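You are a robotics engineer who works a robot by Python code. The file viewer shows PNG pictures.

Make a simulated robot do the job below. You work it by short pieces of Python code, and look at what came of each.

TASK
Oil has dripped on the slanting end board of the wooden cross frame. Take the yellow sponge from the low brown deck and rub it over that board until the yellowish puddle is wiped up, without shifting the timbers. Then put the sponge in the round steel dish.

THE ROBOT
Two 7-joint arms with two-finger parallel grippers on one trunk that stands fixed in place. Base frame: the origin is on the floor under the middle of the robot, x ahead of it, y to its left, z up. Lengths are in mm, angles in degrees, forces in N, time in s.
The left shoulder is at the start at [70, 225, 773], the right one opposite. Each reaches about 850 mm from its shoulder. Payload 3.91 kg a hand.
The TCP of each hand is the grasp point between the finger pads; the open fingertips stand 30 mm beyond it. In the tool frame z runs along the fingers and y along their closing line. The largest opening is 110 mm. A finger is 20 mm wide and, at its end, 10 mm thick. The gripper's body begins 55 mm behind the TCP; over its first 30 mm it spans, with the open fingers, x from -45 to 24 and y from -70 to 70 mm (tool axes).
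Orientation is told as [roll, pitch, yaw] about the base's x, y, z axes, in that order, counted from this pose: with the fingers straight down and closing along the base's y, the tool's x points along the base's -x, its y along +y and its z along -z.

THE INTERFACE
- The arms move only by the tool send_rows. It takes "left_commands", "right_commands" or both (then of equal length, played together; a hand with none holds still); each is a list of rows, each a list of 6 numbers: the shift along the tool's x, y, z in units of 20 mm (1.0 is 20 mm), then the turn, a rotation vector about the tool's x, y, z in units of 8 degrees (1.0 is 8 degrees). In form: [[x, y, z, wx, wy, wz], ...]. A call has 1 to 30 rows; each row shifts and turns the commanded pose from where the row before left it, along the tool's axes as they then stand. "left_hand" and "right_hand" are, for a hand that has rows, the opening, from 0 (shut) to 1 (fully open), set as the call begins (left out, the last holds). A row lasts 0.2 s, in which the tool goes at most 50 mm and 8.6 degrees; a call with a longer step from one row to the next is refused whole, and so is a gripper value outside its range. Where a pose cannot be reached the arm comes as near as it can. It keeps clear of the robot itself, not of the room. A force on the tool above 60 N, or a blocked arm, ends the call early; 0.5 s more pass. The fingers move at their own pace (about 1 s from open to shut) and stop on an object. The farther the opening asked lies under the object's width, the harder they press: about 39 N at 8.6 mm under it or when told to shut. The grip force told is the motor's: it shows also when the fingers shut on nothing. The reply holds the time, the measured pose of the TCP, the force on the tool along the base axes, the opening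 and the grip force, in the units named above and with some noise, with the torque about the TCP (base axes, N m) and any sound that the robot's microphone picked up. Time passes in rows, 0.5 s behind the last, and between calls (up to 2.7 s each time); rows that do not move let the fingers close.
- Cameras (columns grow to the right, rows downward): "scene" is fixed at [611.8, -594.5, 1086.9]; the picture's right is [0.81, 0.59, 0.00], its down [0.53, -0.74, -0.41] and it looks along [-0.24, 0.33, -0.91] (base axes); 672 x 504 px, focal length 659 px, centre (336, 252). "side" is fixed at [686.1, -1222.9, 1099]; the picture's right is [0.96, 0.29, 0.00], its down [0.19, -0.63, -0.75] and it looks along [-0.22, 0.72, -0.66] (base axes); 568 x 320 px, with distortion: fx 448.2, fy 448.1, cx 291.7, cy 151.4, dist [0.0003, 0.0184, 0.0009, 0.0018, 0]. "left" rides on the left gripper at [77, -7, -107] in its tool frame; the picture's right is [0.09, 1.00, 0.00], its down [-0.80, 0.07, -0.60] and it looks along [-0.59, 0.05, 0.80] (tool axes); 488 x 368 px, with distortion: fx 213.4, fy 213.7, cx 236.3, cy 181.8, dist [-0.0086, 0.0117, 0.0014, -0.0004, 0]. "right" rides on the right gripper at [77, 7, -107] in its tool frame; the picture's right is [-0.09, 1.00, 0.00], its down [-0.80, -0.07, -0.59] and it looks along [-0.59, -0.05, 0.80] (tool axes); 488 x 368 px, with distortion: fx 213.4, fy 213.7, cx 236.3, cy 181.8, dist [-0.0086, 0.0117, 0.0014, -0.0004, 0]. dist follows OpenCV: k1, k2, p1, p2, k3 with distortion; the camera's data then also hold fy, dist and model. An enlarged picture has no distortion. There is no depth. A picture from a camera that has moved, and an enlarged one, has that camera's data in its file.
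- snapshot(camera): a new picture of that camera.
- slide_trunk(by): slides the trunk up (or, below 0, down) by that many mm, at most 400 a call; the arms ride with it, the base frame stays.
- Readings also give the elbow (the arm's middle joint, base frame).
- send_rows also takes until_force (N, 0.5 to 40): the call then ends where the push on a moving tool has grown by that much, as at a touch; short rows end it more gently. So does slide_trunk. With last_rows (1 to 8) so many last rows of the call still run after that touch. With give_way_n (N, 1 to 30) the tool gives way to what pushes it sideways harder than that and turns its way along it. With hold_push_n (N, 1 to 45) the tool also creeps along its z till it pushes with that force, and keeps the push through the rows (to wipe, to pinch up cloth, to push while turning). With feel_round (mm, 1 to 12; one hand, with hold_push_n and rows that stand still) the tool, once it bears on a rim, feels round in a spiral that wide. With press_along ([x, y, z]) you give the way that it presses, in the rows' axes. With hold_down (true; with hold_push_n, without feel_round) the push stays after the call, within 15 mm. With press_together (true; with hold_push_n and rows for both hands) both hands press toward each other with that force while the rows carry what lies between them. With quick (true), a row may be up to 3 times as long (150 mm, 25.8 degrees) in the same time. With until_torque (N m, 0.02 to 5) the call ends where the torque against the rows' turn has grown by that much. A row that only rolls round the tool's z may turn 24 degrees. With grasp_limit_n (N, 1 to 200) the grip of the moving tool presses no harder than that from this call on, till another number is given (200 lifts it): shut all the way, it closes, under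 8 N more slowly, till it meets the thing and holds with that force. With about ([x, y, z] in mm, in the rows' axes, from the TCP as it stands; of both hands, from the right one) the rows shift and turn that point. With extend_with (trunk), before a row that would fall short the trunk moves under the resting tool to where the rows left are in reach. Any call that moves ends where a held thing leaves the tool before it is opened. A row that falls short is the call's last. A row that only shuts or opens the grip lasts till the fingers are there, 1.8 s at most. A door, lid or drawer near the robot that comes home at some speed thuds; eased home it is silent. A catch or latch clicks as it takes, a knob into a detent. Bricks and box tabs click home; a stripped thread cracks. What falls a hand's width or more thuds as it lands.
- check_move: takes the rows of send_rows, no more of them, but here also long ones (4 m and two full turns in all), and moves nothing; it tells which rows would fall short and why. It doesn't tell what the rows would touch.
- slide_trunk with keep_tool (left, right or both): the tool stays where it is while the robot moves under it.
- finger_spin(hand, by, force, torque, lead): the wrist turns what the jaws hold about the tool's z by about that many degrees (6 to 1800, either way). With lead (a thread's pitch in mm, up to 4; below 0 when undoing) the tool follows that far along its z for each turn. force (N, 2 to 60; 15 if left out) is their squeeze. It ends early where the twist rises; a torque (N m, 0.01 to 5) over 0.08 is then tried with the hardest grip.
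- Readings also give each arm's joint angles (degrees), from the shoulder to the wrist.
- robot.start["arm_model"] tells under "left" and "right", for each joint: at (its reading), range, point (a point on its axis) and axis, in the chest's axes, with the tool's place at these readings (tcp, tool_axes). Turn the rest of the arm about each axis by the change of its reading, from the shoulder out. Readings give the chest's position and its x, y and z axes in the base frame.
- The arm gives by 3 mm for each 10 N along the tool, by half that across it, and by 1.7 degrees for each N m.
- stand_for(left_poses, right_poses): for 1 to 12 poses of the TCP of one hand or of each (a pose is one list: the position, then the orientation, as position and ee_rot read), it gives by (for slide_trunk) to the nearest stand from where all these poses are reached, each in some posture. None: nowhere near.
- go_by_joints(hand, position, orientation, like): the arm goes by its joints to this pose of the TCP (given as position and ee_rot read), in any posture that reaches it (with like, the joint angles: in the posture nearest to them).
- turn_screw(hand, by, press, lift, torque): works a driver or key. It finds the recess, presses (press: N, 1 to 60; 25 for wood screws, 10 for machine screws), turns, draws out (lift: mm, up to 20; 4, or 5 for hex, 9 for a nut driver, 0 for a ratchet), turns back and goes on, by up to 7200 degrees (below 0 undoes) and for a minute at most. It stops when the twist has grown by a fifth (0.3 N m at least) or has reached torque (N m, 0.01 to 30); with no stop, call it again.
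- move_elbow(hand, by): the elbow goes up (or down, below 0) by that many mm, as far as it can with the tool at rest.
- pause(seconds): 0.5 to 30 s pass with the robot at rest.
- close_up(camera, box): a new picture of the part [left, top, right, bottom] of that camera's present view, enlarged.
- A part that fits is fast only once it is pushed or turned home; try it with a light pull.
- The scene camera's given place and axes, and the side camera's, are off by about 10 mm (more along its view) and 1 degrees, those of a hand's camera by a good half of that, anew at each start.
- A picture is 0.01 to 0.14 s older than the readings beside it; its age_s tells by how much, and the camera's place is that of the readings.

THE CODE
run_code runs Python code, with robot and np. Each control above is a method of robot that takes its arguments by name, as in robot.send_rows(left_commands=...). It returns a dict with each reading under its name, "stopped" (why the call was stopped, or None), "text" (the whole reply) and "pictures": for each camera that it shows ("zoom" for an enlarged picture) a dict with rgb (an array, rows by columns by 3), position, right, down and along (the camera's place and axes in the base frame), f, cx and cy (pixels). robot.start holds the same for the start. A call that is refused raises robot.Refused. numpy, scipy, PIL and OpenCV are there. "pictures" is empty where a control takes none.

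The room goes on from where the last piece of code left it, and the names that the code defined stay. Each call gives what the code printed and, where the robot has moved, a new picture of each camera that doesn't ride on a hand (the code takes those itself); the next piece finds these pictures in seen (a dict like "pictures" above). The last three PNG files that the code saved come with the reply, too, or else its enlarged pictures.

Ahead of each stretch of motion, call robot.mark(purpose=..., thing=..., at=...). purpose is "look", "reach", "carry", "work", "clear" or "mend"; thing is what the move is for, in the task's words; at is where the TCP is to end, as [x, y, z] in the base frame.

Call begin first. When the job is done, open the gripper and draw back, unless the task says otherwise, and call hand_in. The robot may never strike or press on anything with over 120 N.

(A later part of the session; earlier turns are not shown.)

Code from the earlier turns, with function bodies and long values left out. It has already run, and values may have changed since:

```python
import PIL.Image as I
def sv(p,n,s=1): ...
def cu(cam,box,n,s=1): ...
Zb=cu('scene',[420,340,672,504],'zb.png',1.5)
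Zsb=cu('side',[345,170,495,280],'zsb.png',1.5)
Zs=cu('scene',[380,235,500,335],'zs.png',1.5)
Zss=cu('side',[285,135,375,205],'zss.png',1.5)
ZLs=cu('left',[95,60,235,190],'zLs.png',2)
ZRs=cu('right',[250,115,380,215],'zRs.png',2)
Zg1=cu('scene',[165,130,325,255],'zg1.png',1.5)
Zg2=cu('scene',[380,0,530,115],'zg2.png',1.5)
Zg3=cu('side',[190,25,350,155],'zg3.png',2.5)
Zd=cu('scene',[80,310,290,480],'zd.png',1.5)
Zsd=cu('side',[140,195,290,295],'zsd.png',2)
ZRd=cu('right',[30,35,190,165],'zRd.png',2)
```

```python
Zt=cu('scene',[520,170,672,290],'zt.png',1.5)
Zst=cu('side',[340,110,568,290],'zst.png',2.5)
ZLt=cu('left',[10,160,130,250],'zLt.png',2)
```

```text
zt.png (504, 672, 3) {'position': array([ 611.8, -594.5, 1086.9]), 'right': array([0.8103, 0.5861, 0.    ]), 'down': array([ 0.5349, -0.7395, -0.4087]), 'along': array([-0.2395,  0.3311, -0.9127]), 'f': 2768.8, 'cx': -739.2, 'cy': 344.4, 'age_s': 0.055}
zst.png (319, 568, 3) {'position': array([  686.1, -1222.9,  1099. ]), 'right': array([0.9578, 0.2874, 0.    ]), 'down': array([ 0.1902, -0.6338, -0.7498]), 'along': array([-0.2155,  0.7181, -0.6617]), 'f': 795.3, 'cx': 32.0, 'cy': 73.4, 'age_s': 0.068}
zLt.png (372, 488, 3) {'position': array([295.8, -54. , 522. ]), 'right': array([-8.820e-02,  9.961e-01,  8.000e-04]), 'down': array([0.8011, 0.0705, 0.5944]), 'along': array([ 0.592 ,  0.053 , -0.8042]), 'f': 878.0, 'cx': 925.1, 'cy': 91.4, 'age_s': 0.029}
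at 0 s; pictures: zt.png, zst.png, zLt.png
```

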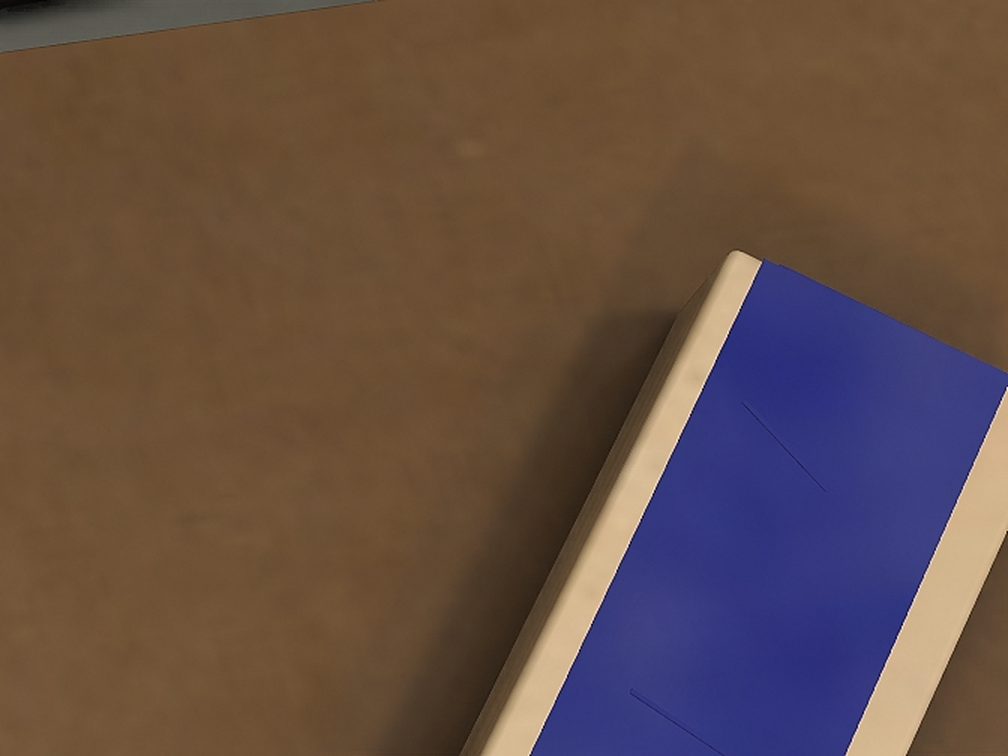

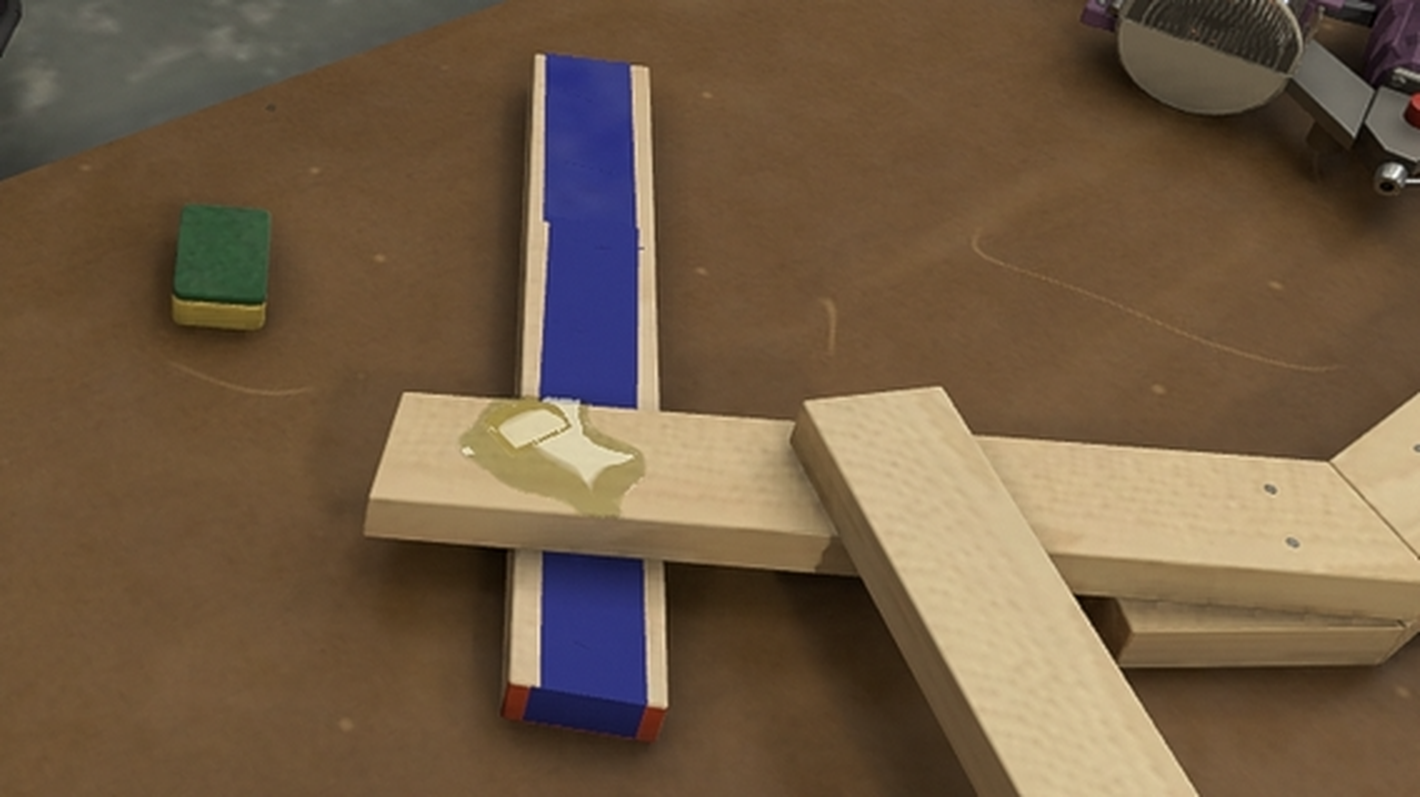

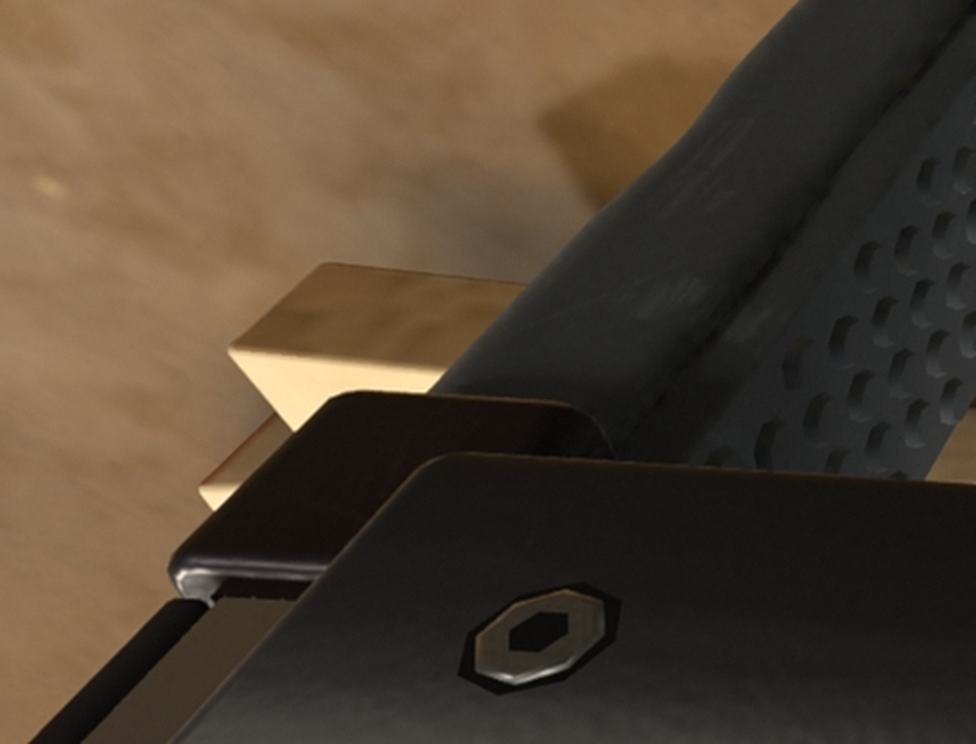

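```python
from scipy.spatial.transform import Rotation as Rot
from scipy.optimize import least_squares
np.set_printoptions(precision=2,suppress=True)
def camR(p): return np.array([p['right'],p['down'],p['along']],float)
def proj(p,X,d=np.zeros(6)):
    R=camR(p); c=R@(np.asarray(X,float)-p['position'])-d[:3]
    c=Rot.from_rotvec(np.radians(d[3:])).apply(c)
    return np.array([p['f']*c[0]/c[2]+p['cx'],p.get('fy',p['f'])*c[1]/c[2]+p['cy']])
def ray(p,uv,d=np.zeros(6)):
    R=camR(p); Ri=np.linalg.inv(R); v=np.array([(uv[0]-p['cx'])/p['f'],(uv[1]-p['cy'])/p.get('fy',p['f']),1])
    v=Rot.from_rotvec(np.radians(d[3:])).inv().apply(v)
    v=Ri@v
    return p['position']+Ri@d[:3], v/np.linalg.norm(v)
def tri(rs):
    A=sum(np.eye(3)-np.outer(v,v) for o,v in rs); b=sum((np.eye(3)-np.outer(v,v))@o for o,v in rs); return np.linalg.solve(A,b)
S0=robot.start['pictures']['scene']
def o(c,p,u,v,s,sig=2): return (c,p,np.array([u,v])/s,sig/s)
obs={
'A':[o('L',ZLs,655,67,2,3),o('R',ZRs,820,122,2,3),o('D',Zss,172,87,1.5),o('S',S0,390.5,209.5,1,1.5)],
'B':[o('L',ZLs,783,557,2),o('D',Zss,526,92,1.5),o('S',Zs,962,10,1.5,4)],
'C':[o('L',ZLs,581,676,2),o('D',Zss,626,227,1.5),o('S',S0,508.5,296.5,1,1)],
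'E':[o('S',Zd,462,673,1.5),o('D',Zsd,626,554,2),o('R',ZRd,329,607,2,3)],
'F':[o('S',Zb,932,146,1.5),o('D',Zst,701,271,2.5)],
'G':[o('S',Zt,470,150,1.5,3),o('D',Zst,443,67,2.5)],
'b1':[o('S',Zb,213,344,1.5),o('D',Zsb,186,124,1.5)],
'b2':[o('S',Zb,51,552,1.5,3),o('D',Zsb,153,229,1.5),o('L',ZLt,228,351,2,3)],
'b2l':[o('D',Zsb,148,265,1.5),o('L',ZLt,325,262,2,3),o('S',Zb,43,565,1.5,3)],
'c1':[o('S',Zb,903,701,1.5),o('D',Zsb,580,133,1.5)],
'c1l':[o('S',Zb,859,709,1.5),o('D',Zsb,565,171,1.5)],
't1':[o('S',Zt,763,260,1.5),o('D',Zst,546,55,2.5)],
't2':[o('S',Zb,825,110,1.5),o('D',Zst,644,248,2.5)],
's1':[o('S',Zs,424,83,1.5,5),o('D',Zss,321,142,1.5,3),o('L',ZLs,487,364,2,4)],
's2':[o('S',Zs,702,205,1.5,5),o('D',Zss,458,152,1.5,3),o('L',ZLs,537,539,2,4)],
's3':[o('S',Zs,528,585,1.5,5),o('D',Zss,450,292,1.5,3)],
's4':[o('S',Zs,244,456,1.5,5),o('D',Zss,307,281,1.5,3),o('L',ZLs,211,388,2,4),o('R',ZRs,262,546,2,5)],
}
known={
'rf+':([272.6,-301,343.4],[o('S',Zg1,706,287,1.5,3),o('D',Zg3,544,561,2.5,3),o('R',ZRs,394,337,2,8)]),
'rf-':([252.6,-301,343.4],[o('D',Zg3,505,555,2.5,3),o('R',ZRs,414,171,2,8)]),
'lf+':([382,7.5,383.3],[o('S',Zg2,650,294,1.5,3),o('D',Zg3,948,191,2.5,3)]),
'lf-':([362,7.5,383.3],[o('D',Zg3,911,186,2.5,3)]),
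'rn+':([272.6,-410.8,343.4],[o('S',Zg1,370,661,1.5,4)]),
'rn-':([252.6,-410.8,343.4],[o('R',ZRd,764,653,2,8)]),
'ln+':([382,-102.3,383.3],[o('S',Zg2,353,652,1.5,4),o('L',ZLs,435,588,2,8)]),
'ln-':([362,-102.3,383.3],[o('L',ZLs,413,450,2,8)]),
}
cams=['S','D','L','R']
def BA(obs,known,deck='ABCEFG',verbose=True):
    names=list(obs)
    X0=np.array([tri([ray(p,uv) for c,p,uv,s in obs[n]]) for n in names])
    def unpack(x): return {c:x[6*i:6*i+6] for i,c in enumerate(cams)}, dict(zip(names,x[25:].reshape(-1,3))), x[24]
    def res(x):
        D,X,zd=unpack(x); r=[]
        for c in cams:
            sg=np.array([6,6,10,.6,.6,.6]) if c in 'SD' else np.array([3,3,5,.35,.35,.35])
            r+=list(D[c]/sg)
        for n in names:
            for c,p,uv,s in obs[n]: r+=list((proj(p,X[n],D[c])-uv)/s)
            if n in list(deck): r.append((X[n][2]-zd)/.5)
        for n,(P,os_) in known.items():
            for c,p,uv,s in os_: r+=list((proj(p,P,D[c])-uv)/s)
        return np.array(r)
    s=least_squares(res,np.r_[np.zeros(24),100,X0.ravel()],loss='soft_l1')
    D,X,zd=unpack(s.x)
    if verbose:
        print('deck',zd,'cost',s.cost); print(D)
        for n,x0 in zip(names,X0): print(n,X[n],x0,[ (c,np.round((proj(p,X[n],D[c])-uv)/s_,1).tolist()) for c,p,uv,s_ in obs[n]])
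        for n,(P,os_) in known.items(): print(n,[(c,np.round((proj(p,P,D[c])-uv)/s_,1).tolist()) for c,p,uv,s_ in os_])
    return D,X,zd
D,X,zd=BA(obs,known)
```

```text
deck 99.01173096155941 cost 24.441196125732997
{'S': array([ -2.71,  -3.  , -13.25,   0.42,   1.44,   0.21]), 'D': array([-5.33,  0.87,  0.83,  0.04, -0.46, -0.35]), 'L': array([ 3.14, -2.12,  3.64, -0.39,  0.08,  0.  ]), 'R': array([ 0.65,  2.78, -9.94, -0.08, -0.3 ,  0.16])}
A [ 366.65 -120.02   99.  ] [ 369.96 -122.42   98.83] [('L', [-0.7, -0.0]), ('R', [0.2, -0.2]), ('D', [0.2, 0.4]), ('S', [6.9, -4.1])]
B [535.86 -74.07  99.05] [541.76 -70.51 105.99] [('L', [0.3, 0.0]), ('D', [0.1, -0.1]), ('S', [-0.3, 0.4])]
C [ 600.21 -156.86   99.03] [ 605.61 -153.47  106.77] [('L', [-0.1, -0.1]), ('D', [0.3, 0.3]), ('S', [-0.1, -0.7])]
E [ 341.39 -665.01   98.98] [ 344.65 -653.91   92.33] [('S', [0.3, -0.1]), ('D', [-0.1, 0.0]), ('R', [-0.3, 0.1])]
F [ 825.49 -104.78   99.  ] [832.73 -88.53  94.96] [('S', [-0.1, 0.0]), ('D', [0.1, -0.2])]
G [612.41  81.56  99.01] [618.54 106.7   87.15] [('S', [-0.3, -0.1]), ('D', [0.8, -0.1])]
b1 [ 641.31 -352.56  173.29] [ 646.68 -332.15  157.68] [('S', [-0.2, -0.1]), ('D', [0.5, 0.0])]
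b2 [ 635.29 -444.38  174.78] [ 638.63 -438.33  181.54] [('S', [0.7, 0.3]), ('D', [0.0, -0.4]), ('L', [-0.2, -0.6])]
b2l [ 635.34 -444.1   138.91] [ 639.07 -437.58  145.98] [('D', [-0.2, 0.1]), ('L', [0.2, 0.4]), ('S', [-0.3, -0.0])]
c1 [ 873.69 -329.2   211.16] [ 880.03 -315.37  207.41] [('S', [0.3, 0.1]), ('D', [-0.8, 0.1])]
c1l [ 873.45 -329.52  176.58] [ 880.02 -314.74  171.52] [('S', [0.1, 0.0]), ('D', [-0.3, 0.0])]
t1 [688.73  73.34 133.75] [696.15  92.54 128.44] [('S', [0.1, 0.1]), ('D', [-0.6, 0.0])]
t2 [ 779.85 -133.53  135.54] [ 786.91 -116.88  130.46] [('S', [0.1, 0.0]), ('D', [-0.2, 0.0])]
s1 [ 454.65 -171.66  129.61] [ 460.46 -167.58  136.07] [('S', [-0.3, -0.0]), ('D', [0.3, 0.0]), ('L', [0.1, 0.1])]
s2 [ 517.88 -160.92  130.21] [ 523.5  -157.17  137.07] [('S', [0.2, 0.1]), ('D', [0.0, -0.2]), ('L', [-0.1, -0.3])]
s3 [ 533.84 -252.69  129.32] [ 537.94 -227.1   108.1 ] [('S', [-0.0, -0.0]), ('D', [0.0, 0.0])]
s4 [ 471.17 -264.18  129.6 ] [ 475.32 -261.62  131.78] [('S', [-0.5, 0.0]), ('D', [0.3, 0.2]), ('L', [-0.0, 0.2]), ('R', [0.5, -0.0])]
rf+ [('S', [-2.5, 0.4]), ('D', [-0.1, 0.3]), ('R', [-0.3, 0.8])]
rf- [('D', [-0.8, -0.2]), ('R', [-0.2, -0.2])]
lf+ [('S', [-0.4, 0.8]), ('D', [0.2, -0.2])]
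lf- [('D', [0.1, -0.4])]
rn+ [('S', [0.5, -1.1])]
rn- [('R', [0.4, -0.1])]
ln+ [('S', [1.4, -1.0]), ('L', [0.4, 0.5])]
ln- [('L', [0.3, -0.3])]
at 0 s; pictures: none, as the robot has not moved
```

```python
obs['A']=obs['A'][:3]
obs['p1']=[o('S',Zb,343,555,1.5,3),o('D',Zsb,296,186,1.5,3)]
obs['p2']=[o('S',Zb,474,535,1.5,3),o('D',Zsb,351,158,1.5,3)]
D,X,zd=BA(obs,known,verbose=False); print(D,zd)
for n in X: print(n,X[n])
def onz(p,uv,z,d):
    o_,v=ray(p,uv,d); return o_+v*(z-o_[2])/v[2]
def line3(a,b):
    # a,b: (pic,d,uv1,uv2)
    o1,v1=ray(a[0],a[2],a[1]);_,v2=ray(a[0],a[3],a[1])
    o2,w1=ray(b[0],b[2],b[1]);_,w2=ray(b[0],b[3],b[1])
    n=np.cross(w1,w2)
    return [o1+v*((o2-o1)@n)/(v@n) for v in (v1,v2)]
q=lambda u,v,s=1.5: np.array([u,v])/s
print('far edge',line3((Zb,D['S'],q(216,345),q(1005,719)),(Zsb,D['D'],q(186,124),q(850,174))))
print('near edge',line3((Zb,D['S'],q(53,552),q(470,752)),(Zsb,D['D'],q(153,229),q(608,264))))
pud=[(363,412),(330,445),(262,480),(256,510),(290,595),(340,665),(395,720),(440,745),(477,750),(500,712),(550,690),(577,640),(560,600),(520,560),(518,520),(533,492),(440,440)]
PUD=np.array([onz(Zb,q(*u),175,D['S']) for u in pud]); print(PUD)
# dish
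rimS=[(485,78),(644,155),(683,265),(640,400),(520,493),(445,506),(300,445),(251,315),(300,176),(410,94)]
rimD=[(560,132),(700,195),(717,255),(692,325),(600,396),(515,411),(420,383),(369,290),(400,208),(500,143)]
rimR=[(335,118),(163,300),(220,458),(530,637),(680,565),(708,470),(650,300),(520,178),(200,185)]
def dres(x):
    r=[]
    for p,d,pts,s in ((Zd,D['S'],rimS,1.5),(Zsd,D['D'],rimD,2),(ZRd,D['R'],rimR,2)):
        for u in pts: r.append(np.linalg.norm(onz(p,q(*u,s),x[2],d)[:2]-x[:2])-x[3])
    return r
s=least_squares(dres,[300,-560,140,70]); print('dish rim',s.x,s.fun); DISH=s.x
botS=[(510,147),(661,295),(480,482),(325,335),(380,198),(620,195),(370,440)]
botD=[(575,213),(416,340),(691,305),(470,243),(660,245)]
botR=[(303,290),(555,552),(400,485),(340,195),(660,520)]
def dres2(x):
    r=[]
    for p,d,pts,s in ((Zd,D['S'],botS,1.5),(Zsd,D['D'],botD,2),(ZRd,D['R'],botR,2)):
        for u in pts: r.append(np.linalg.norm(onz(p,q(*u,s),x[2],d)[:2]-x[:2])-x[3])
    return r
s=least_squares(dres2,[300,-560,100,60]); print('dish floor',s.x,s.fun)
import cv2
def ortho(p,d,z,x0,x1,y0,y1,k=3):
    xs=np.arange(x0,x1,1/k); ys=np.arange(y1,y0,-1/k)
    XX,YY=np.meshgrid(xs,ys); P=np.stack([XX,YY,np.full_like(XX,z)],-1).reshape(-1,3)
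    c=(P-p['position'])@camR(p).T-d[:3]; c=Rot.from_rotvec(np.radians(d[3:])).apply(c)
    u=(p['f']*c[:,0]/c[:,2]+p['cx']-.5).reshape(XX.shape).astype('float32'); v=(p.get('fy',p['f'])*c[:,1]/c[:,2]+p['cy']-.5).reshape(XX.shape).astype('float32')
    im=cv2.remap(np.asarray(p['rgb']).astype('uint8'),u,v,cv2.INTER_CUBIC)
    for x in range(int(np.ceil(x0/50)*50),x1,50):
        cv2.line(im,(int((x-x0)*k),0),(int((x-x0)*k),10),(255,255,255),1); cv2.putText(im,str(x),(int((x-x0)*k),22),0,.4,(255,255,255))
    for y in range(int(np.ceil(y0/50)*50),y1,50):
        cv2.line(im,(0,int((y1-y)*k)),(10,int((y1-y)*k)),(255,255,255),1); cv2.putText(im,str(y),(12,int((y1-y)*k)),0,.4,(255,255,255))
    return im
I.fromarray(np.vstack([ortho(Zb,D['S'],175,600,950,-480,-280),ortho(Zsb,D['D'],175,600,950,-480,-280)])).save('ortho.png')
```

```text
{'S': array([ -2.52,  -3.7 , -13.35,   0.46,   1.45,   0.22]), 'D': array([-5.27,  1.09,  0.5 ,  0.03, -0.46, -0.35]), 'L': array([ 3.11, -2.15,  3.7 , -0.37,  0.07, -0.02]), 'R': array([  0.54,   2.83, -10.22,  -0.08,  -0.32,   0.16])} 98.96692299336006
A [ 366.74 -119.64   98.97]
B [535.95 -74.07  99.  ]
C [ 600.31 -156.83   98.99]
E [ 341.46 -665.18   98.93]
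F [ 825.61 -104.79   98.96]
G [612.46  81.42  98.97]
b1 [ 641.42 -352.53  173.16]
b2 [ 635.38 -444.4   174.64]
b2l [ 635.45 -444.13  138.76]
c1 [ 873.93 -329.03  210.9 ]
c1l [ 873.68 -329.39  176.35]
t1 [688.75  73.07 133.95]
t2 [ 779.96 -133.5   135.47]
s1 [ 454.73 -171.66  129.5 ]
s2 [ 517.96 -160.93  130.12]
s3 [ 533.94 -252.78  129.34]
s4 [ 471.26 -264.15  129.51]
p1 [ 714.04 -387.14  175.04]
p2 [ 745.4  -356.01  177.09]
far edge [array([ 642.61, -352.12,  172.94]), array([ 913.96, -303.03,  173.11])]
near edge [array([ 635.28, -443.92,  173.31]), array([ 779.64, -415.28,  171.02])]
[[ 695.07 -342.29  175.  ]
 [ 691.73 -358.55  175.  ]
 [ 679.24 -382.27  175.  ]
 [ 682.8  -391.94  175.  ]
 [ 706.36 -408.77  175.  ]
 [ 731.14 -418.    175.  ]
 [ 754.37 -422.06  175.  ]
 [ 770.02 -420.    175.  ]
 [ 780.43 -414.18  175.  ]
 [ 780.64 -399.48  175.  ]
 [ 790.39 -383.75  175.  ]
 [ 789.87 -364.65  175.  ]
 [ 779.18 -356.79  175.  ]
 [ 762.21 -353.39  175.  ]
 [ 755.26 -342.37  175.  ]
 [ 754.79 -331.3   175.  ]
 [ 720.93 -334.88  175.  ]]
dish rim [ 269.61 -569.45  137.93   71.73] [ 0.14 -0.46  0.2  -0.12  0.35  0.39  0.66  0.39 -0.19 -0.37  0.67 -0.09
 -0.35 -0.85 -0.04  0.23  0.56  0.47  0.62  0.24 -0.3  -0.51 -0.16 -0.4
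  0.26  0.65  0.24 -0.79 -1.46]
dish floor [ 269.48 -569.58  100.83   58.02] [-0.02 -0.05  0.24 -0.02  1.07 -0.55  0.1  -0.38  0.25 -0.37  1.03 -1.08
 -1.29  0.66  0.12 -0.76  1.06]
at 0 s; pictures: ortho.png
```

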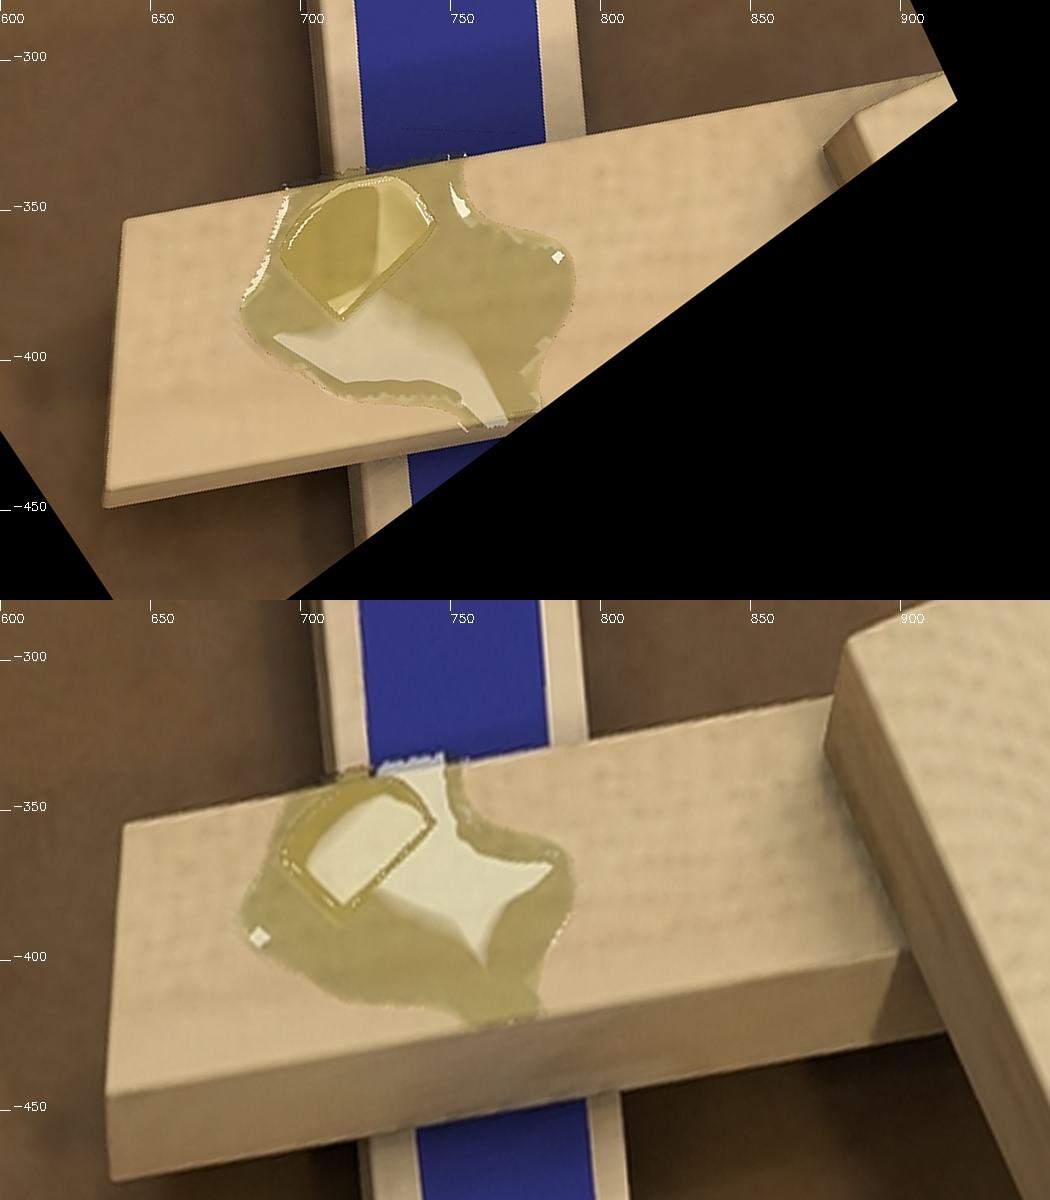

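```python
AM=robot.start['arm_model']
def FK(h,qd,full=False):
    m=AM[h]; R=np.eye(3); t=np.zeros(3); pts=[]
    for i in range(7):
        a=np.array(m['axis'][i]); a=a/np.linalg.norm(a); p=np.array(m['point'][i])
        pts.append(R@p+t)
        Ri=Rot.from_rotvec(a*np.radians(qd[i]-m['at'][i])).as_matrix()
        t=t+R@(p-Ri@p); R=R@Ri
    P=R@np.array(m['tcp'])+t; T=R@np.array(m['tool_axes']).T
    return (P,T,np.array(pts)) if full else (P,T)
for e in (2,10,15,20,25,30,40,50):
    qd=list(AM['right']['at']); qd[3]=e
    P,T,pts=FK('right',qd,True); print(e,np.linalg.norm(pts[5]-pts[1]))
T0=np.diag([-1.,1,-1])
def RT(rpy): return Rot.from_euler('xyz',rpy,degrees=True).as_matrix()@T0
print(RT([0,-50,0]))
for th in (0,30,40,45,50,55):
    for P in ([700,-375,208],[735,-388,208],[757,-392,208],[770,-392,208]):
        try:
            r=robot.stand_for(right_poses=[P+[0,-th,-5]]); print(th,P,r['text'])
        except Exception as e: print(th,P,'ref',e)
print(robot.stand_for(right_poses=[[497,-226,134,0,-50,100]]))
print(robot.stand_for(right_poses=[[262,-560,136,0,-50,-50]]))
# base top screws
print(tri([ray(S0,(347.5,80.5),D['S']),ray(Zg3,q(609,418,2.5),D['D'])]),tri([ray(S0,(392.5,35),D['S']),ray(Zg3,q(685,309,2.5),D['D'])]))
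```

```text
2 598.4731214555057
10 599.0899176104695
15 598.0159974308783
20 595.8216139897681
25 592.5111431095615
30 588.0911918099346
40 575.9603938319087
50 559.5264314247997
[[-0.64  0.    0.77]
 [ 0.    1.    0.  ]
 [-0.77  0.   -0.64]]
0 [700, -375, 208] by: None
0 [735, -388, 208] by: None
0 [757, -392, 208] by: None
0 [770, -392, 208] by: None
30 [700, -375, 208] by: -200.0
30 [735, -388, 208] by: -200.0
30 [757, -392, 208] by: None
30 [770, -392, 208] by: None
40 [700, -375, 208] by: -200.0
40 [735, -388, 208] by: -200.0
40 [757, -392, 208] by: -200.0
40 [770, -392, 208] by: None
45 [700, -375, 208] by: -200.0
45 [735, -388, 208] by: -200.0
45 [757, -392, 208] by: -200.0
45 [770, -392, 208] by: None
50 [700, -375, 208] by: -200.0
50 [735, -388, 208] by: -200.0
50 [757, -392, 208] by: -200.0
50 [770, -392, 208] by: -200.0
55 [700, -375, 208] by: -200.0
55 [735, -388, 208] by: -200.0
55 [757, -392, 208] by: -200.0
55 [770, -392, 208] by: -200.0
{'stopped': None, 'text': 'by: -200.0', 'by': -200.0, 'pictures': {}}
{'stopped': None, 'text': 'by: -100.0', 'by': -100.0, 'pictures': {}}
[214.02 -64.68 257.39] [218.67  52.16 256.9 ]
at 0 s; pictures: scene, side
```

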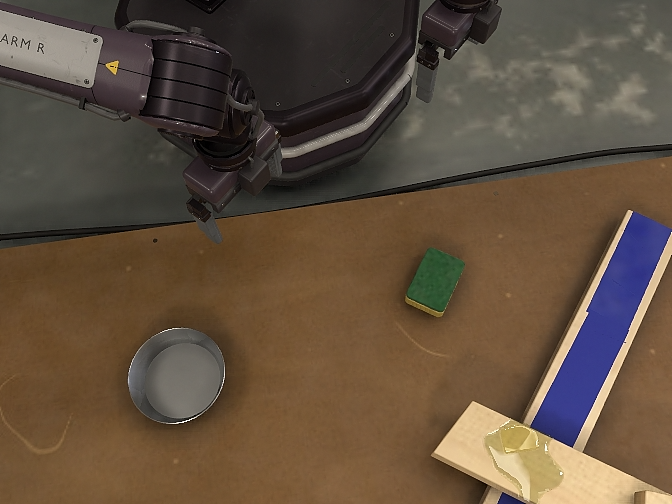

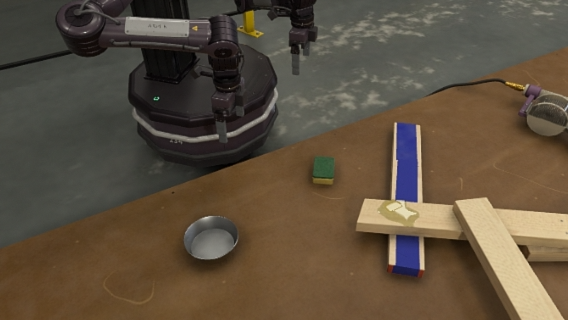

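```python
CH=np.array(robot.start['chest position']); CA=np.array(robot.start['chest axes']).T
def IK(h,P,T,q0,dz):
    rg=np.array(AM[h]['range']); q0=np.clip(q0,rg[:,0]+.1,rg[:,1]-.1)
    def f(qd):
        p,t=FK(h,qd); p=CA@p+CH+[0,0,dz]; t=CA@t
        return np.r_[p-P,200*Rot.from_matrix(t@T.T).as_rotvec(),.01*(qd-q0)]
    s=least_squares(f,q0,bounds=(rg[:,0],rg[:,1]))
    el=CA@FK(h,s.x,True)[2][3]+CH+[0,0,dz]
    return s.x,np.linalg.norm(s.fun[:6]),el
from scipy.spatial.transform import Slerp
def ease(n): 
    t=np.arange(1,n+1)/n; return t*t*(3-2*t)
def seg(P0,T0_,P1,T1,n,e=True):
    s=ease(n) if e else np.arange(1,n+1)/n
    sl=Slerp([0,1],Rot.from_matrix([T0_,T1]))
    return [(np.array(P0)+(np.array(P1)-P0)*k,sl(k).as_matrix()) for k in s]
def rows(P,T,path):
    out=[]
    for p,t in path:
        out.append(list(map(float,np.r_[T.T@(p-P)/20,np.degrees(Rot.from_matrix(T.T@t).as_rotvec())/8]))); P,T=p,t
    return out
def pose(r,h='right'): return np.array(r[h+'_position'],float),RT(r[h+'_ee_rot'])
def show(r):
    print({k:r[k] for k in r if k.startswith('right') or k in('stopped','clock','chest position')})
TH=50
SP=np.mean([X[n] for n in('s1','s2','s3','s4')],0); print(SP)
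def hd(a): return np.array([np.cos(np.radians(a)),np.sin(np.radians(a)),0])
G=SP-12.5*hd(100); G[2]=134; TG=RT([0,-TH,100])
DZ=-250
P,T=pose(robot.start); qd=np.array(robot.start['right_joint angles'])
PRE=G-45*hd(100)+[0,0,55]
def sim(path,qd,dz,h='right',ev=3):
    for i,(p,t) in enumerate(path):
        qd,e,el=IK(h,p,t,qd,dz)
        if i%ev==ev-1 or i==len(path)-1: print(p.round(0),qd.round(0),round(e,1),el.round(0))
    print(); return qd
path1=seg(P,T,PRE-[0,0,DZ],TG,21)
qd=sim(path1,qd,0)
print(robot.check_move(right_commands=rows(P,T,path1))['text'])
qd=sim(seg(PRE,TG,G,TG,3),qd,DZ)
TW=RT([0,-TH,0])
qd=sim(seg(G,TG,[640,-390,230],TW,15),qd,DZ)
qd=sim(seg(np.array([640,-390,208]),TW,[757,-392,208],TW,6),qd,DZ,ev=1)
qd=sim(seg(np.array([640,-390,240]),TW,[262,-560,136],RT([0,-TH,-20]),15),qd,DZ)
Pl,Tl=pose(robot.start,'left'); ql=np.array(robot.start['left_joint angles'])
for dz in range(0,DZ-1,-50):
    ql,e,el=IK('left',Pl,Tl,ql,dz); print(dz,ql.round(0),round(e,1),el)
```

```text
[ 494.47 -212.38  129.62]
[ 276. -351.  377.] [-35.  65.  17. 126. -82. -27. 107.] 0.0 [  17. -500.  664.]
[ 311. -339.  386.] [-32.  65.  17. 123. -78. -20.  89.] 0.0 [  24. -500.  660.]
[ 358. -322.  399.] [-20.  67.   8. 115. -74.  -8.  68.] 0.0 [  51. -502.  657.]
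[ 409. -303.  413.] [  4.  62.  -7. 101. -79.   3.  44.] 0.0 [  99. -490.  633.]
[ 457. -286.  426.] [ 29.  58. -29.  84. -84.  14.  20.] 0.0 [ 167. -476.  637.]
[ 491. -274.  435.] [ 54.  55. -58.  67. -84.  29.   2.] 0.0 [ 229. -460.  671.]
[ 504. -269.  439.] [ 64.  51. -72.  60. -84.  37.  -6.] 0.0 [ 257. -446.  689.]

every row is in reach
[ 497. -225.  134.] [ 57.  47. -71.  62. -75.  34.  -2.] 0.0 [ 256. -433.  409.]

[ 512. -242.  144.] [ 52.  53. -64.  68. -69.  31.   9.] 0.0 [ 230. -452.  408.]
[ 547. -283.  168.] [ 39.  62. -49.  80. -52.  22.  34.] 0.0 [ 178. -483.  410.]
[ 590. -332.  196.] [ 29.  67. -40.  90. -36.   4.  60.] 0.0 [ 146. -497.  418.]
[ 625. -373.  220.] [ 29.  65. -37.  92. -33. -17.  76.] 0.0 [ 151. -493.  412.]
[ 640. -390.  230.] [ 31.  63. -36.  91. -33. -27.  81.] 0.0 [ 162. -487.  405.]

[ 649. -390.  208.] [ 32.  60. -38.  87. -30. -26.  78.] 0.0 [ 168. -479.  395.]
[ 670. -391.  208.] [ 36.  56. -39.  81. -31. -25.  75.] 0.0 [ 186. -468.  388.]
[ 698. -391.  208.] [ 41.  51. -40.  74. -32. -25.  72.] 0.0 [ 211. -451.  383.]
[ 727. -391.  208.] [ 46.  46. -42.  65. -32. -23.  68.] 0.0 [ 236. -433.  383.]
[ 748. -392.  208.] [ 50.  42. -43.  57. -32. -22.  65.] 0.0 [ 257. -417.  386.]
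[ 757. -392.  208.] [ 52.  41. -43.  54. -32. -21.  63.] 0.0 [ 265. -410.  388.]

[ 601. -408.  229.] [ 28.  73. -40.  99. -28. -25.  89.] 0.0 [ 130. -508.  442.]
[ 507. -450.  203.] [ 15.  94. -49. 111.  -7. -23.  99.] 0.0 [  82. -526.  531.]
[ 395. -500.  173.] [  7. 108. -68. 117.  21. -22. 100.] 0.0 [  69. -517.  596.]
[ 301. -542.  147.] [  1. 109. -84. 115.  42. -20.  99.] 0.0 [  71. -516.  601.]
[ 262. -560.  136.] [ -1. 107. -90. 112.  50. -18. 100.] 0.0 [  72. -518.  593.]

0 [   7.   -6.  -42.  104.    2. -113.   41.] 0.0 [122.92 181.56 480.03]
-50 [   7.   -6.  -42.  110.    0. -115.   42.] 20.3 [122.83 177.59 430.63]
-100 [   8.   -7.  -42.  116.    0. -115.   42.] 45.6 [124.45 176.13 381.16]
-150 [   9.   -8.  -42.  121.    0. -115.   42.] 70.5 [129.47 171.6  332.93]
-200 [  10.   -9.  -41.  124.    0. -115.   42.] 94.9 [138.25 163.67 286.42]
-250 [  13.  -11.  -41.  127.    0. -115.   42.] 118.9 [151.06 152.12 242.49]
at 0 s; pictures: scene, side
```

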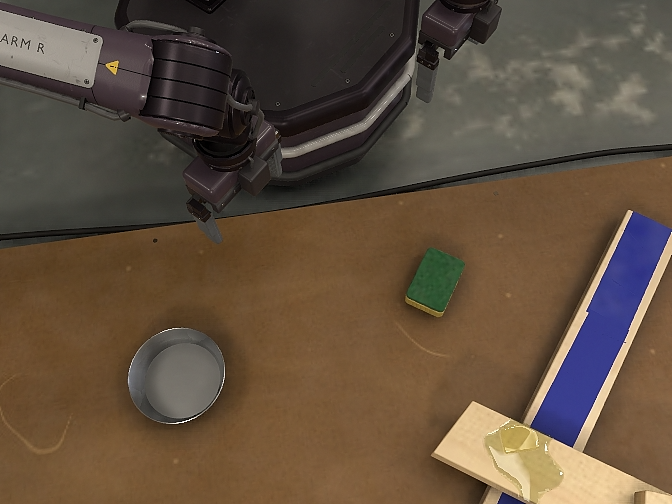

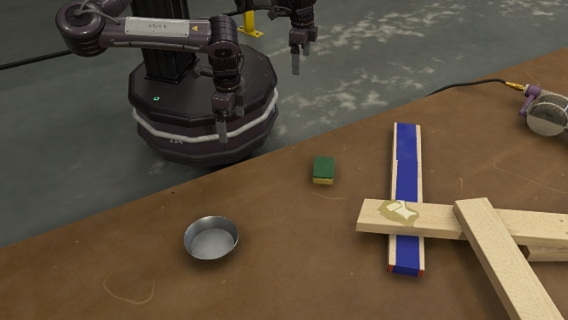

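```python
for dz in (-120,-140,-170,-200,-240):
    for th in (30,35,40,45,50):
        zt=8+30*np.cos(np.radians(th))+10*np.sin(np.radians(th))
        g=SP-11*hd(100); g[2]=99+zt
        a=IK('right',g,RT([0,-th,100]),np.array([57,47,-71,62,-75,34,-2.]),dz)
        b=IK('right',np.array([755,-392,173+zt]),RT([0,-th,-5]),np.array([52,41,-43,54,-32,-21,63.]),dz)
        print(dz,th,'grasp',a[0].round(0),round(a[1],1),'| wipe',b[0].round(0),round(b[1],1))
Zl=cu('side',[110,0,330,125],'zl.png',2.5)
```

```text
-120 30 grasp [ 53.  38. -79.  55. -63.  14.   0.] 0.0 | wipe [ 61.  13.  15.   7.  -0. -38. -15.] 8.0
-120 35 grasp [ 53.  37. -79.  50. -63.  21.  -4.] 0.0 | wipe [ 60.  13.  16.   7.  -2. -33. -15.] 0.7
-120 40 grasp [ 54.  35. -81.  43. -64.  29.  -7.] 0.0 | wipe [ 59.  19. -33.  10. -24. -17.  39.] 0.0
-120 45 grasp [ 55.  31. -88.  36. -63.  41.  -9.] 0.0 | wipe [ 54.  25. -48.  23. -21. -12.  56.] 0.0
-120 50 grasp [ 57.  29. -99.  32. -56.  55.  -5.] 0.0 | wipe [ 50.  27. -48.  29. -15. -11.  57.] 0.0
-140 30 grasp [ 54.  41. -77.  60. -64.  13.   2.] 0.0 | wipe [ 63.  13.  14.   7.  -1. -41. -13.] 1.0
-140 35 grasp [ 53.  40. -77.  55. -65.  20.  -1.] 0.0 | wipe [ 61.  19. -25.  10. -27. -27.  33.] 0.0
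-140 40 grasp [ 54.  38. -78.  49. -66.  27.  -5.] 0.0 | wipe [ 57.  25. -46.  23. -29. -18.  56.] 0.0
-140 45 grasp [ 55.  35. -82.  42. -66.  35.  -9.] 0.0 | wipe [ 53.  29. -47.  31. -24. -16.  58.] 0.0
-140 50 grasp [ 57.  32. -91.  36. -63.  48.  -9.] 0.0 | wipe [ 49.  30. -48.  36. -17. -14.  59.] 0.0
-170 30 grasp [ 55.  44. -76.  66. -67.  12.   5.] 0.0 | wipe [ 65.  19. -21.  11. -31. -36.  31.] 0.0
-170 35 grasp [ 54.  43. -75.  62. -67.  18.   2.] 0.0 | wipe [ 62.  25. -43.  22. -37. -24.  55.] 0.0
-170 40 grasp [ 54.  42. -75.  57. -68.  24.  -2.] 0.0 | wipe [ 56.  30. -45.  33. -33. -22.  60.] 0.0
-170 45 grasp [ 55.  40. -77.  51. -69.  31.  -6.] 0.0 | wipe [ 52.  33. -46.  40. -27. -21.  61.] 0.0
-170 50 grasp [ 56.  37. -81.  44. -69.  40. -10.] 0.0 | wipe [ 48.  34. -46.  44. -20. -19.  61.] 0.0
-200 30 grasp [ 57.  47. -74.  71. -69.  12.   8.] 0.0 | wipe [ 67.  23. -35.  17. -42. -32.  49.] 0.0
-200 35 grasp [ 56.  46. -73.  67. -69.  18.   5.] 0.0 | wipe [ 62.  29. -43.  30. -42. -27.  60.] 0.0
-200 40 grasp [ 55.  45. -73.  63. -70.  23.   1.] 0.0 | wipe [ 57.  33. -44.  39. -37. -26.  63.] 0.0
-200 45 grasp [ 55.  44. -74.  58. -71.  29.  -3.] 0.0 | wipe [ 52.  35. -45.  45. -30. -24.  64.] 0.0
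-200 50 grasp [ 56.  42. -76.  52. -72.  36.  -7.] 0.0 | wipe [ 49.  37. -45.  50. -24. -22.  63.] 0.0
-240 30 grasp [ 59.  50. -72.  76. -73.  12.  12.] 0.0 | wipe [ 68.  27. -39.  24. -50. -34.  59.] 0.0
-240 35 grasp [ 58.  50. -71.  73. -73.  17.   9.] 0.0 | wipe [ 63.  32. -42.  36. -47. -31.  65.] 0.0
-240 40 grasp [ 57.  49. -71.  70. -73.  23.   5.] 0.0 | wipe [ 58.  35. -43.  45. -42. -29.  66.] 0.0
-240 45 grasp [ 57.  48. -71.  66. -73.  28.   2.] 0.0 | wipe [ 54.  38. -43.  51. -35. -28.  67.] 0.0
-240 50 grasp [ 56.  46. -72.  61. -74.  34.  -2.] 0.0 | wipe [ 50.  40. -43.  55. -28. -26.  66.] 0.0
zl.png (319, 568, 3) {'position': array([  686.1, -1222.9,  1099. ]), 'right': array([0.96, 0.29, 0.  ]), 'down': array([ 0.19, -0.63, -0.75]), 'along': array([-0.22,  0.72, -0.66]), 'f': 1141.5, 'cx': 467.0, 'cy': 386.2, 'age_s': 0.068}
at 0 s; pictures: zl.png
```

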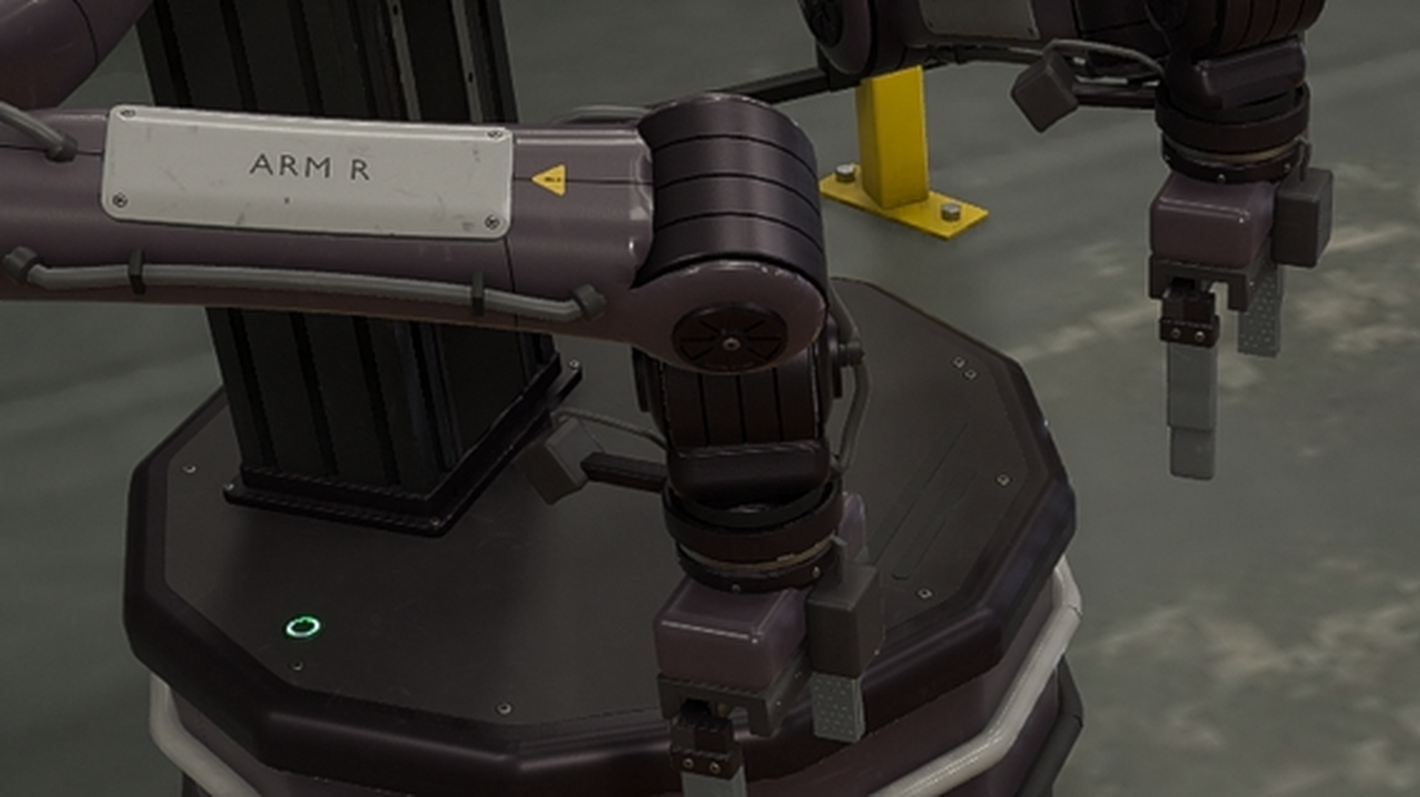

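```python
TH=45
ZT=8+40*np.sqrt(.5)
G=SP-11*hd(100); G[2]=99+ZT; TG=RT([0,-TH,100])
PRE=G-35*hd(100)+[0,0,55]
robot.mark(purpose='reach',thing='yellow sponge',at=list(map(float,G)))
r=robot.slide_trunk(by=-135); print(r['text'])
P,T=pose(r)
path=seg(P,T,PRE,TG,20)
rw=rows(P,T,path); print(np.abs(rw).max(0), np.linalg.norm(np.array(rw)[:,3:],axis=1).max())
print(robot.check_move(right_commands=rows(P,T,path+seg(PRE,TG,G,TG,4)))['text'])
```

```text
clock: 2.2
left_position: [371.7, -46.0, 279.1]
left_ee_rot: [0.1, 0.1, 0.0]
left_force: [-0.3, 0.3, -0.5]
left_moment: [-0.03, -0.01, -0.03]
left_width: 109.8
left_grip_force: 0.0
left_joint angles: [7.3, -5.6, -42.4, 104.4, 1.9, -113.5, 40.9]
left_elbow: [123.9, 183.5, 346.2]
right_position: [264.4, -356.3, 238.5]
right_ee_rot: [0.2, 0.1, -0.1]
right_force: [-0.4, 0.0, 0.5]
right_moment: [0.02, 0.01, 0.02]
right_width: 109.8
right_grip_force: 0.1
right_joint angles: [-35.3, 66.5, 15.5, 126.4, -83.9, -28.3, 114.5]
right_elbow: [21.6, -503.2, 534.0]
trunk travel left (down, up): [-133.0, 807.0]
chest position: [1.4, -0.5, 636.8]
chest axes: [[1.0, 0.0, -0.0022], [0.0, 1.0, 0.0021], [0.0022, -0.0021, 1.0]]
[0.86 0.66 0.41 0.36 0.3  0.88] 1.0014943971615529
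every row is in reach
at 2 s; pictures: scene, side
```

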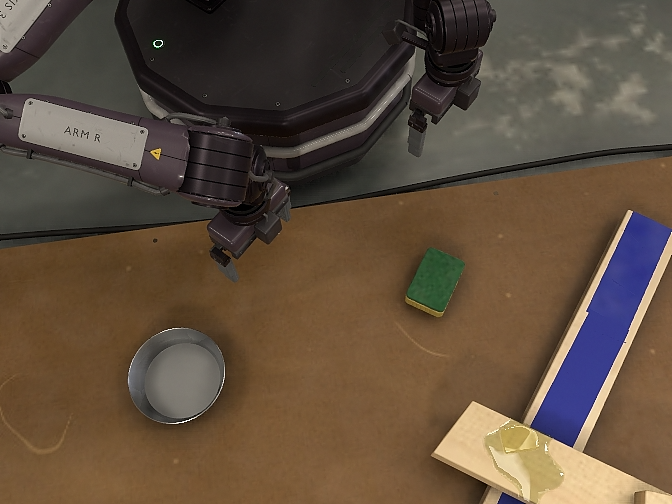

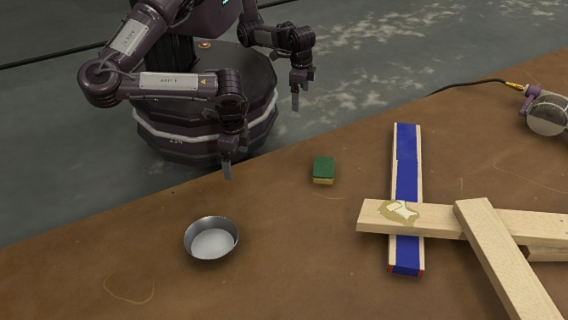

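```python
r=robot.send_rows(right_commands=rw,right_hand=0.85); show(r)
print(PRE)
R1=robot.snapshot(camera='right')['pictures']['right']; sv(R1,'R1.png',2)
ZR1=cu('right',[150,20,340,190],'zR1.png',2)
Zs1=cu('side',[280,130,380,210],'zs1.png',2)
r1=r
```

```text
{'stopped': None, 'clock': 7.4, 'right_position': [501.2, -256.3, 190.2], 'right_ee_rot': [0.2, -45.0, 100.0], 'right_force': [-0.3, 0.6, 0.2], 'right_moment': [-0.01, 0.0, -0.02], 'right_width': 93.6, 'right_grip_force': 0.0, 'right_joint angles': [55.3, 40.8, -71.3, 46.5, -77.4, 29.2, -12.9], 'right_elbow': [273.3, -405.9, 506.5], "right joints allow a turn about the tool's z of": [190.0, -210.0], 'chest position': [2.0, -1.1, 638.0]}
[ 502.46 -257.68  190.28]
zR1.png (372, 488, 3) {'position': array([ 517. , -385.6,  211.3]), 'right': array([-0.99, -0.11,  0.06]), 'down': array([0.05, 0.16, 0.99]), 'along': array([-0.12,  0.98, -0.15]), 'f': 466.2, 'cx': 224.7, 'cy': 354.4, 'age_s': 0.039}
zs1.png (319, 568, 3) {'position': array([  686.1, -1222.9,  1099. ]), 'right': array([0.96, 0.29, 0.  ]), 'down': array([ 0.19, -0.63, -0.75]), 'along': array([-0.22,  0.72, -0.66]), 'f': 1787.9, 'cx': 131.3, 'cy': 85.2, 'age_s': 0.099}
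at 7 s; pictures: scene, side, R1.png, zR1.png, zs1.png
```

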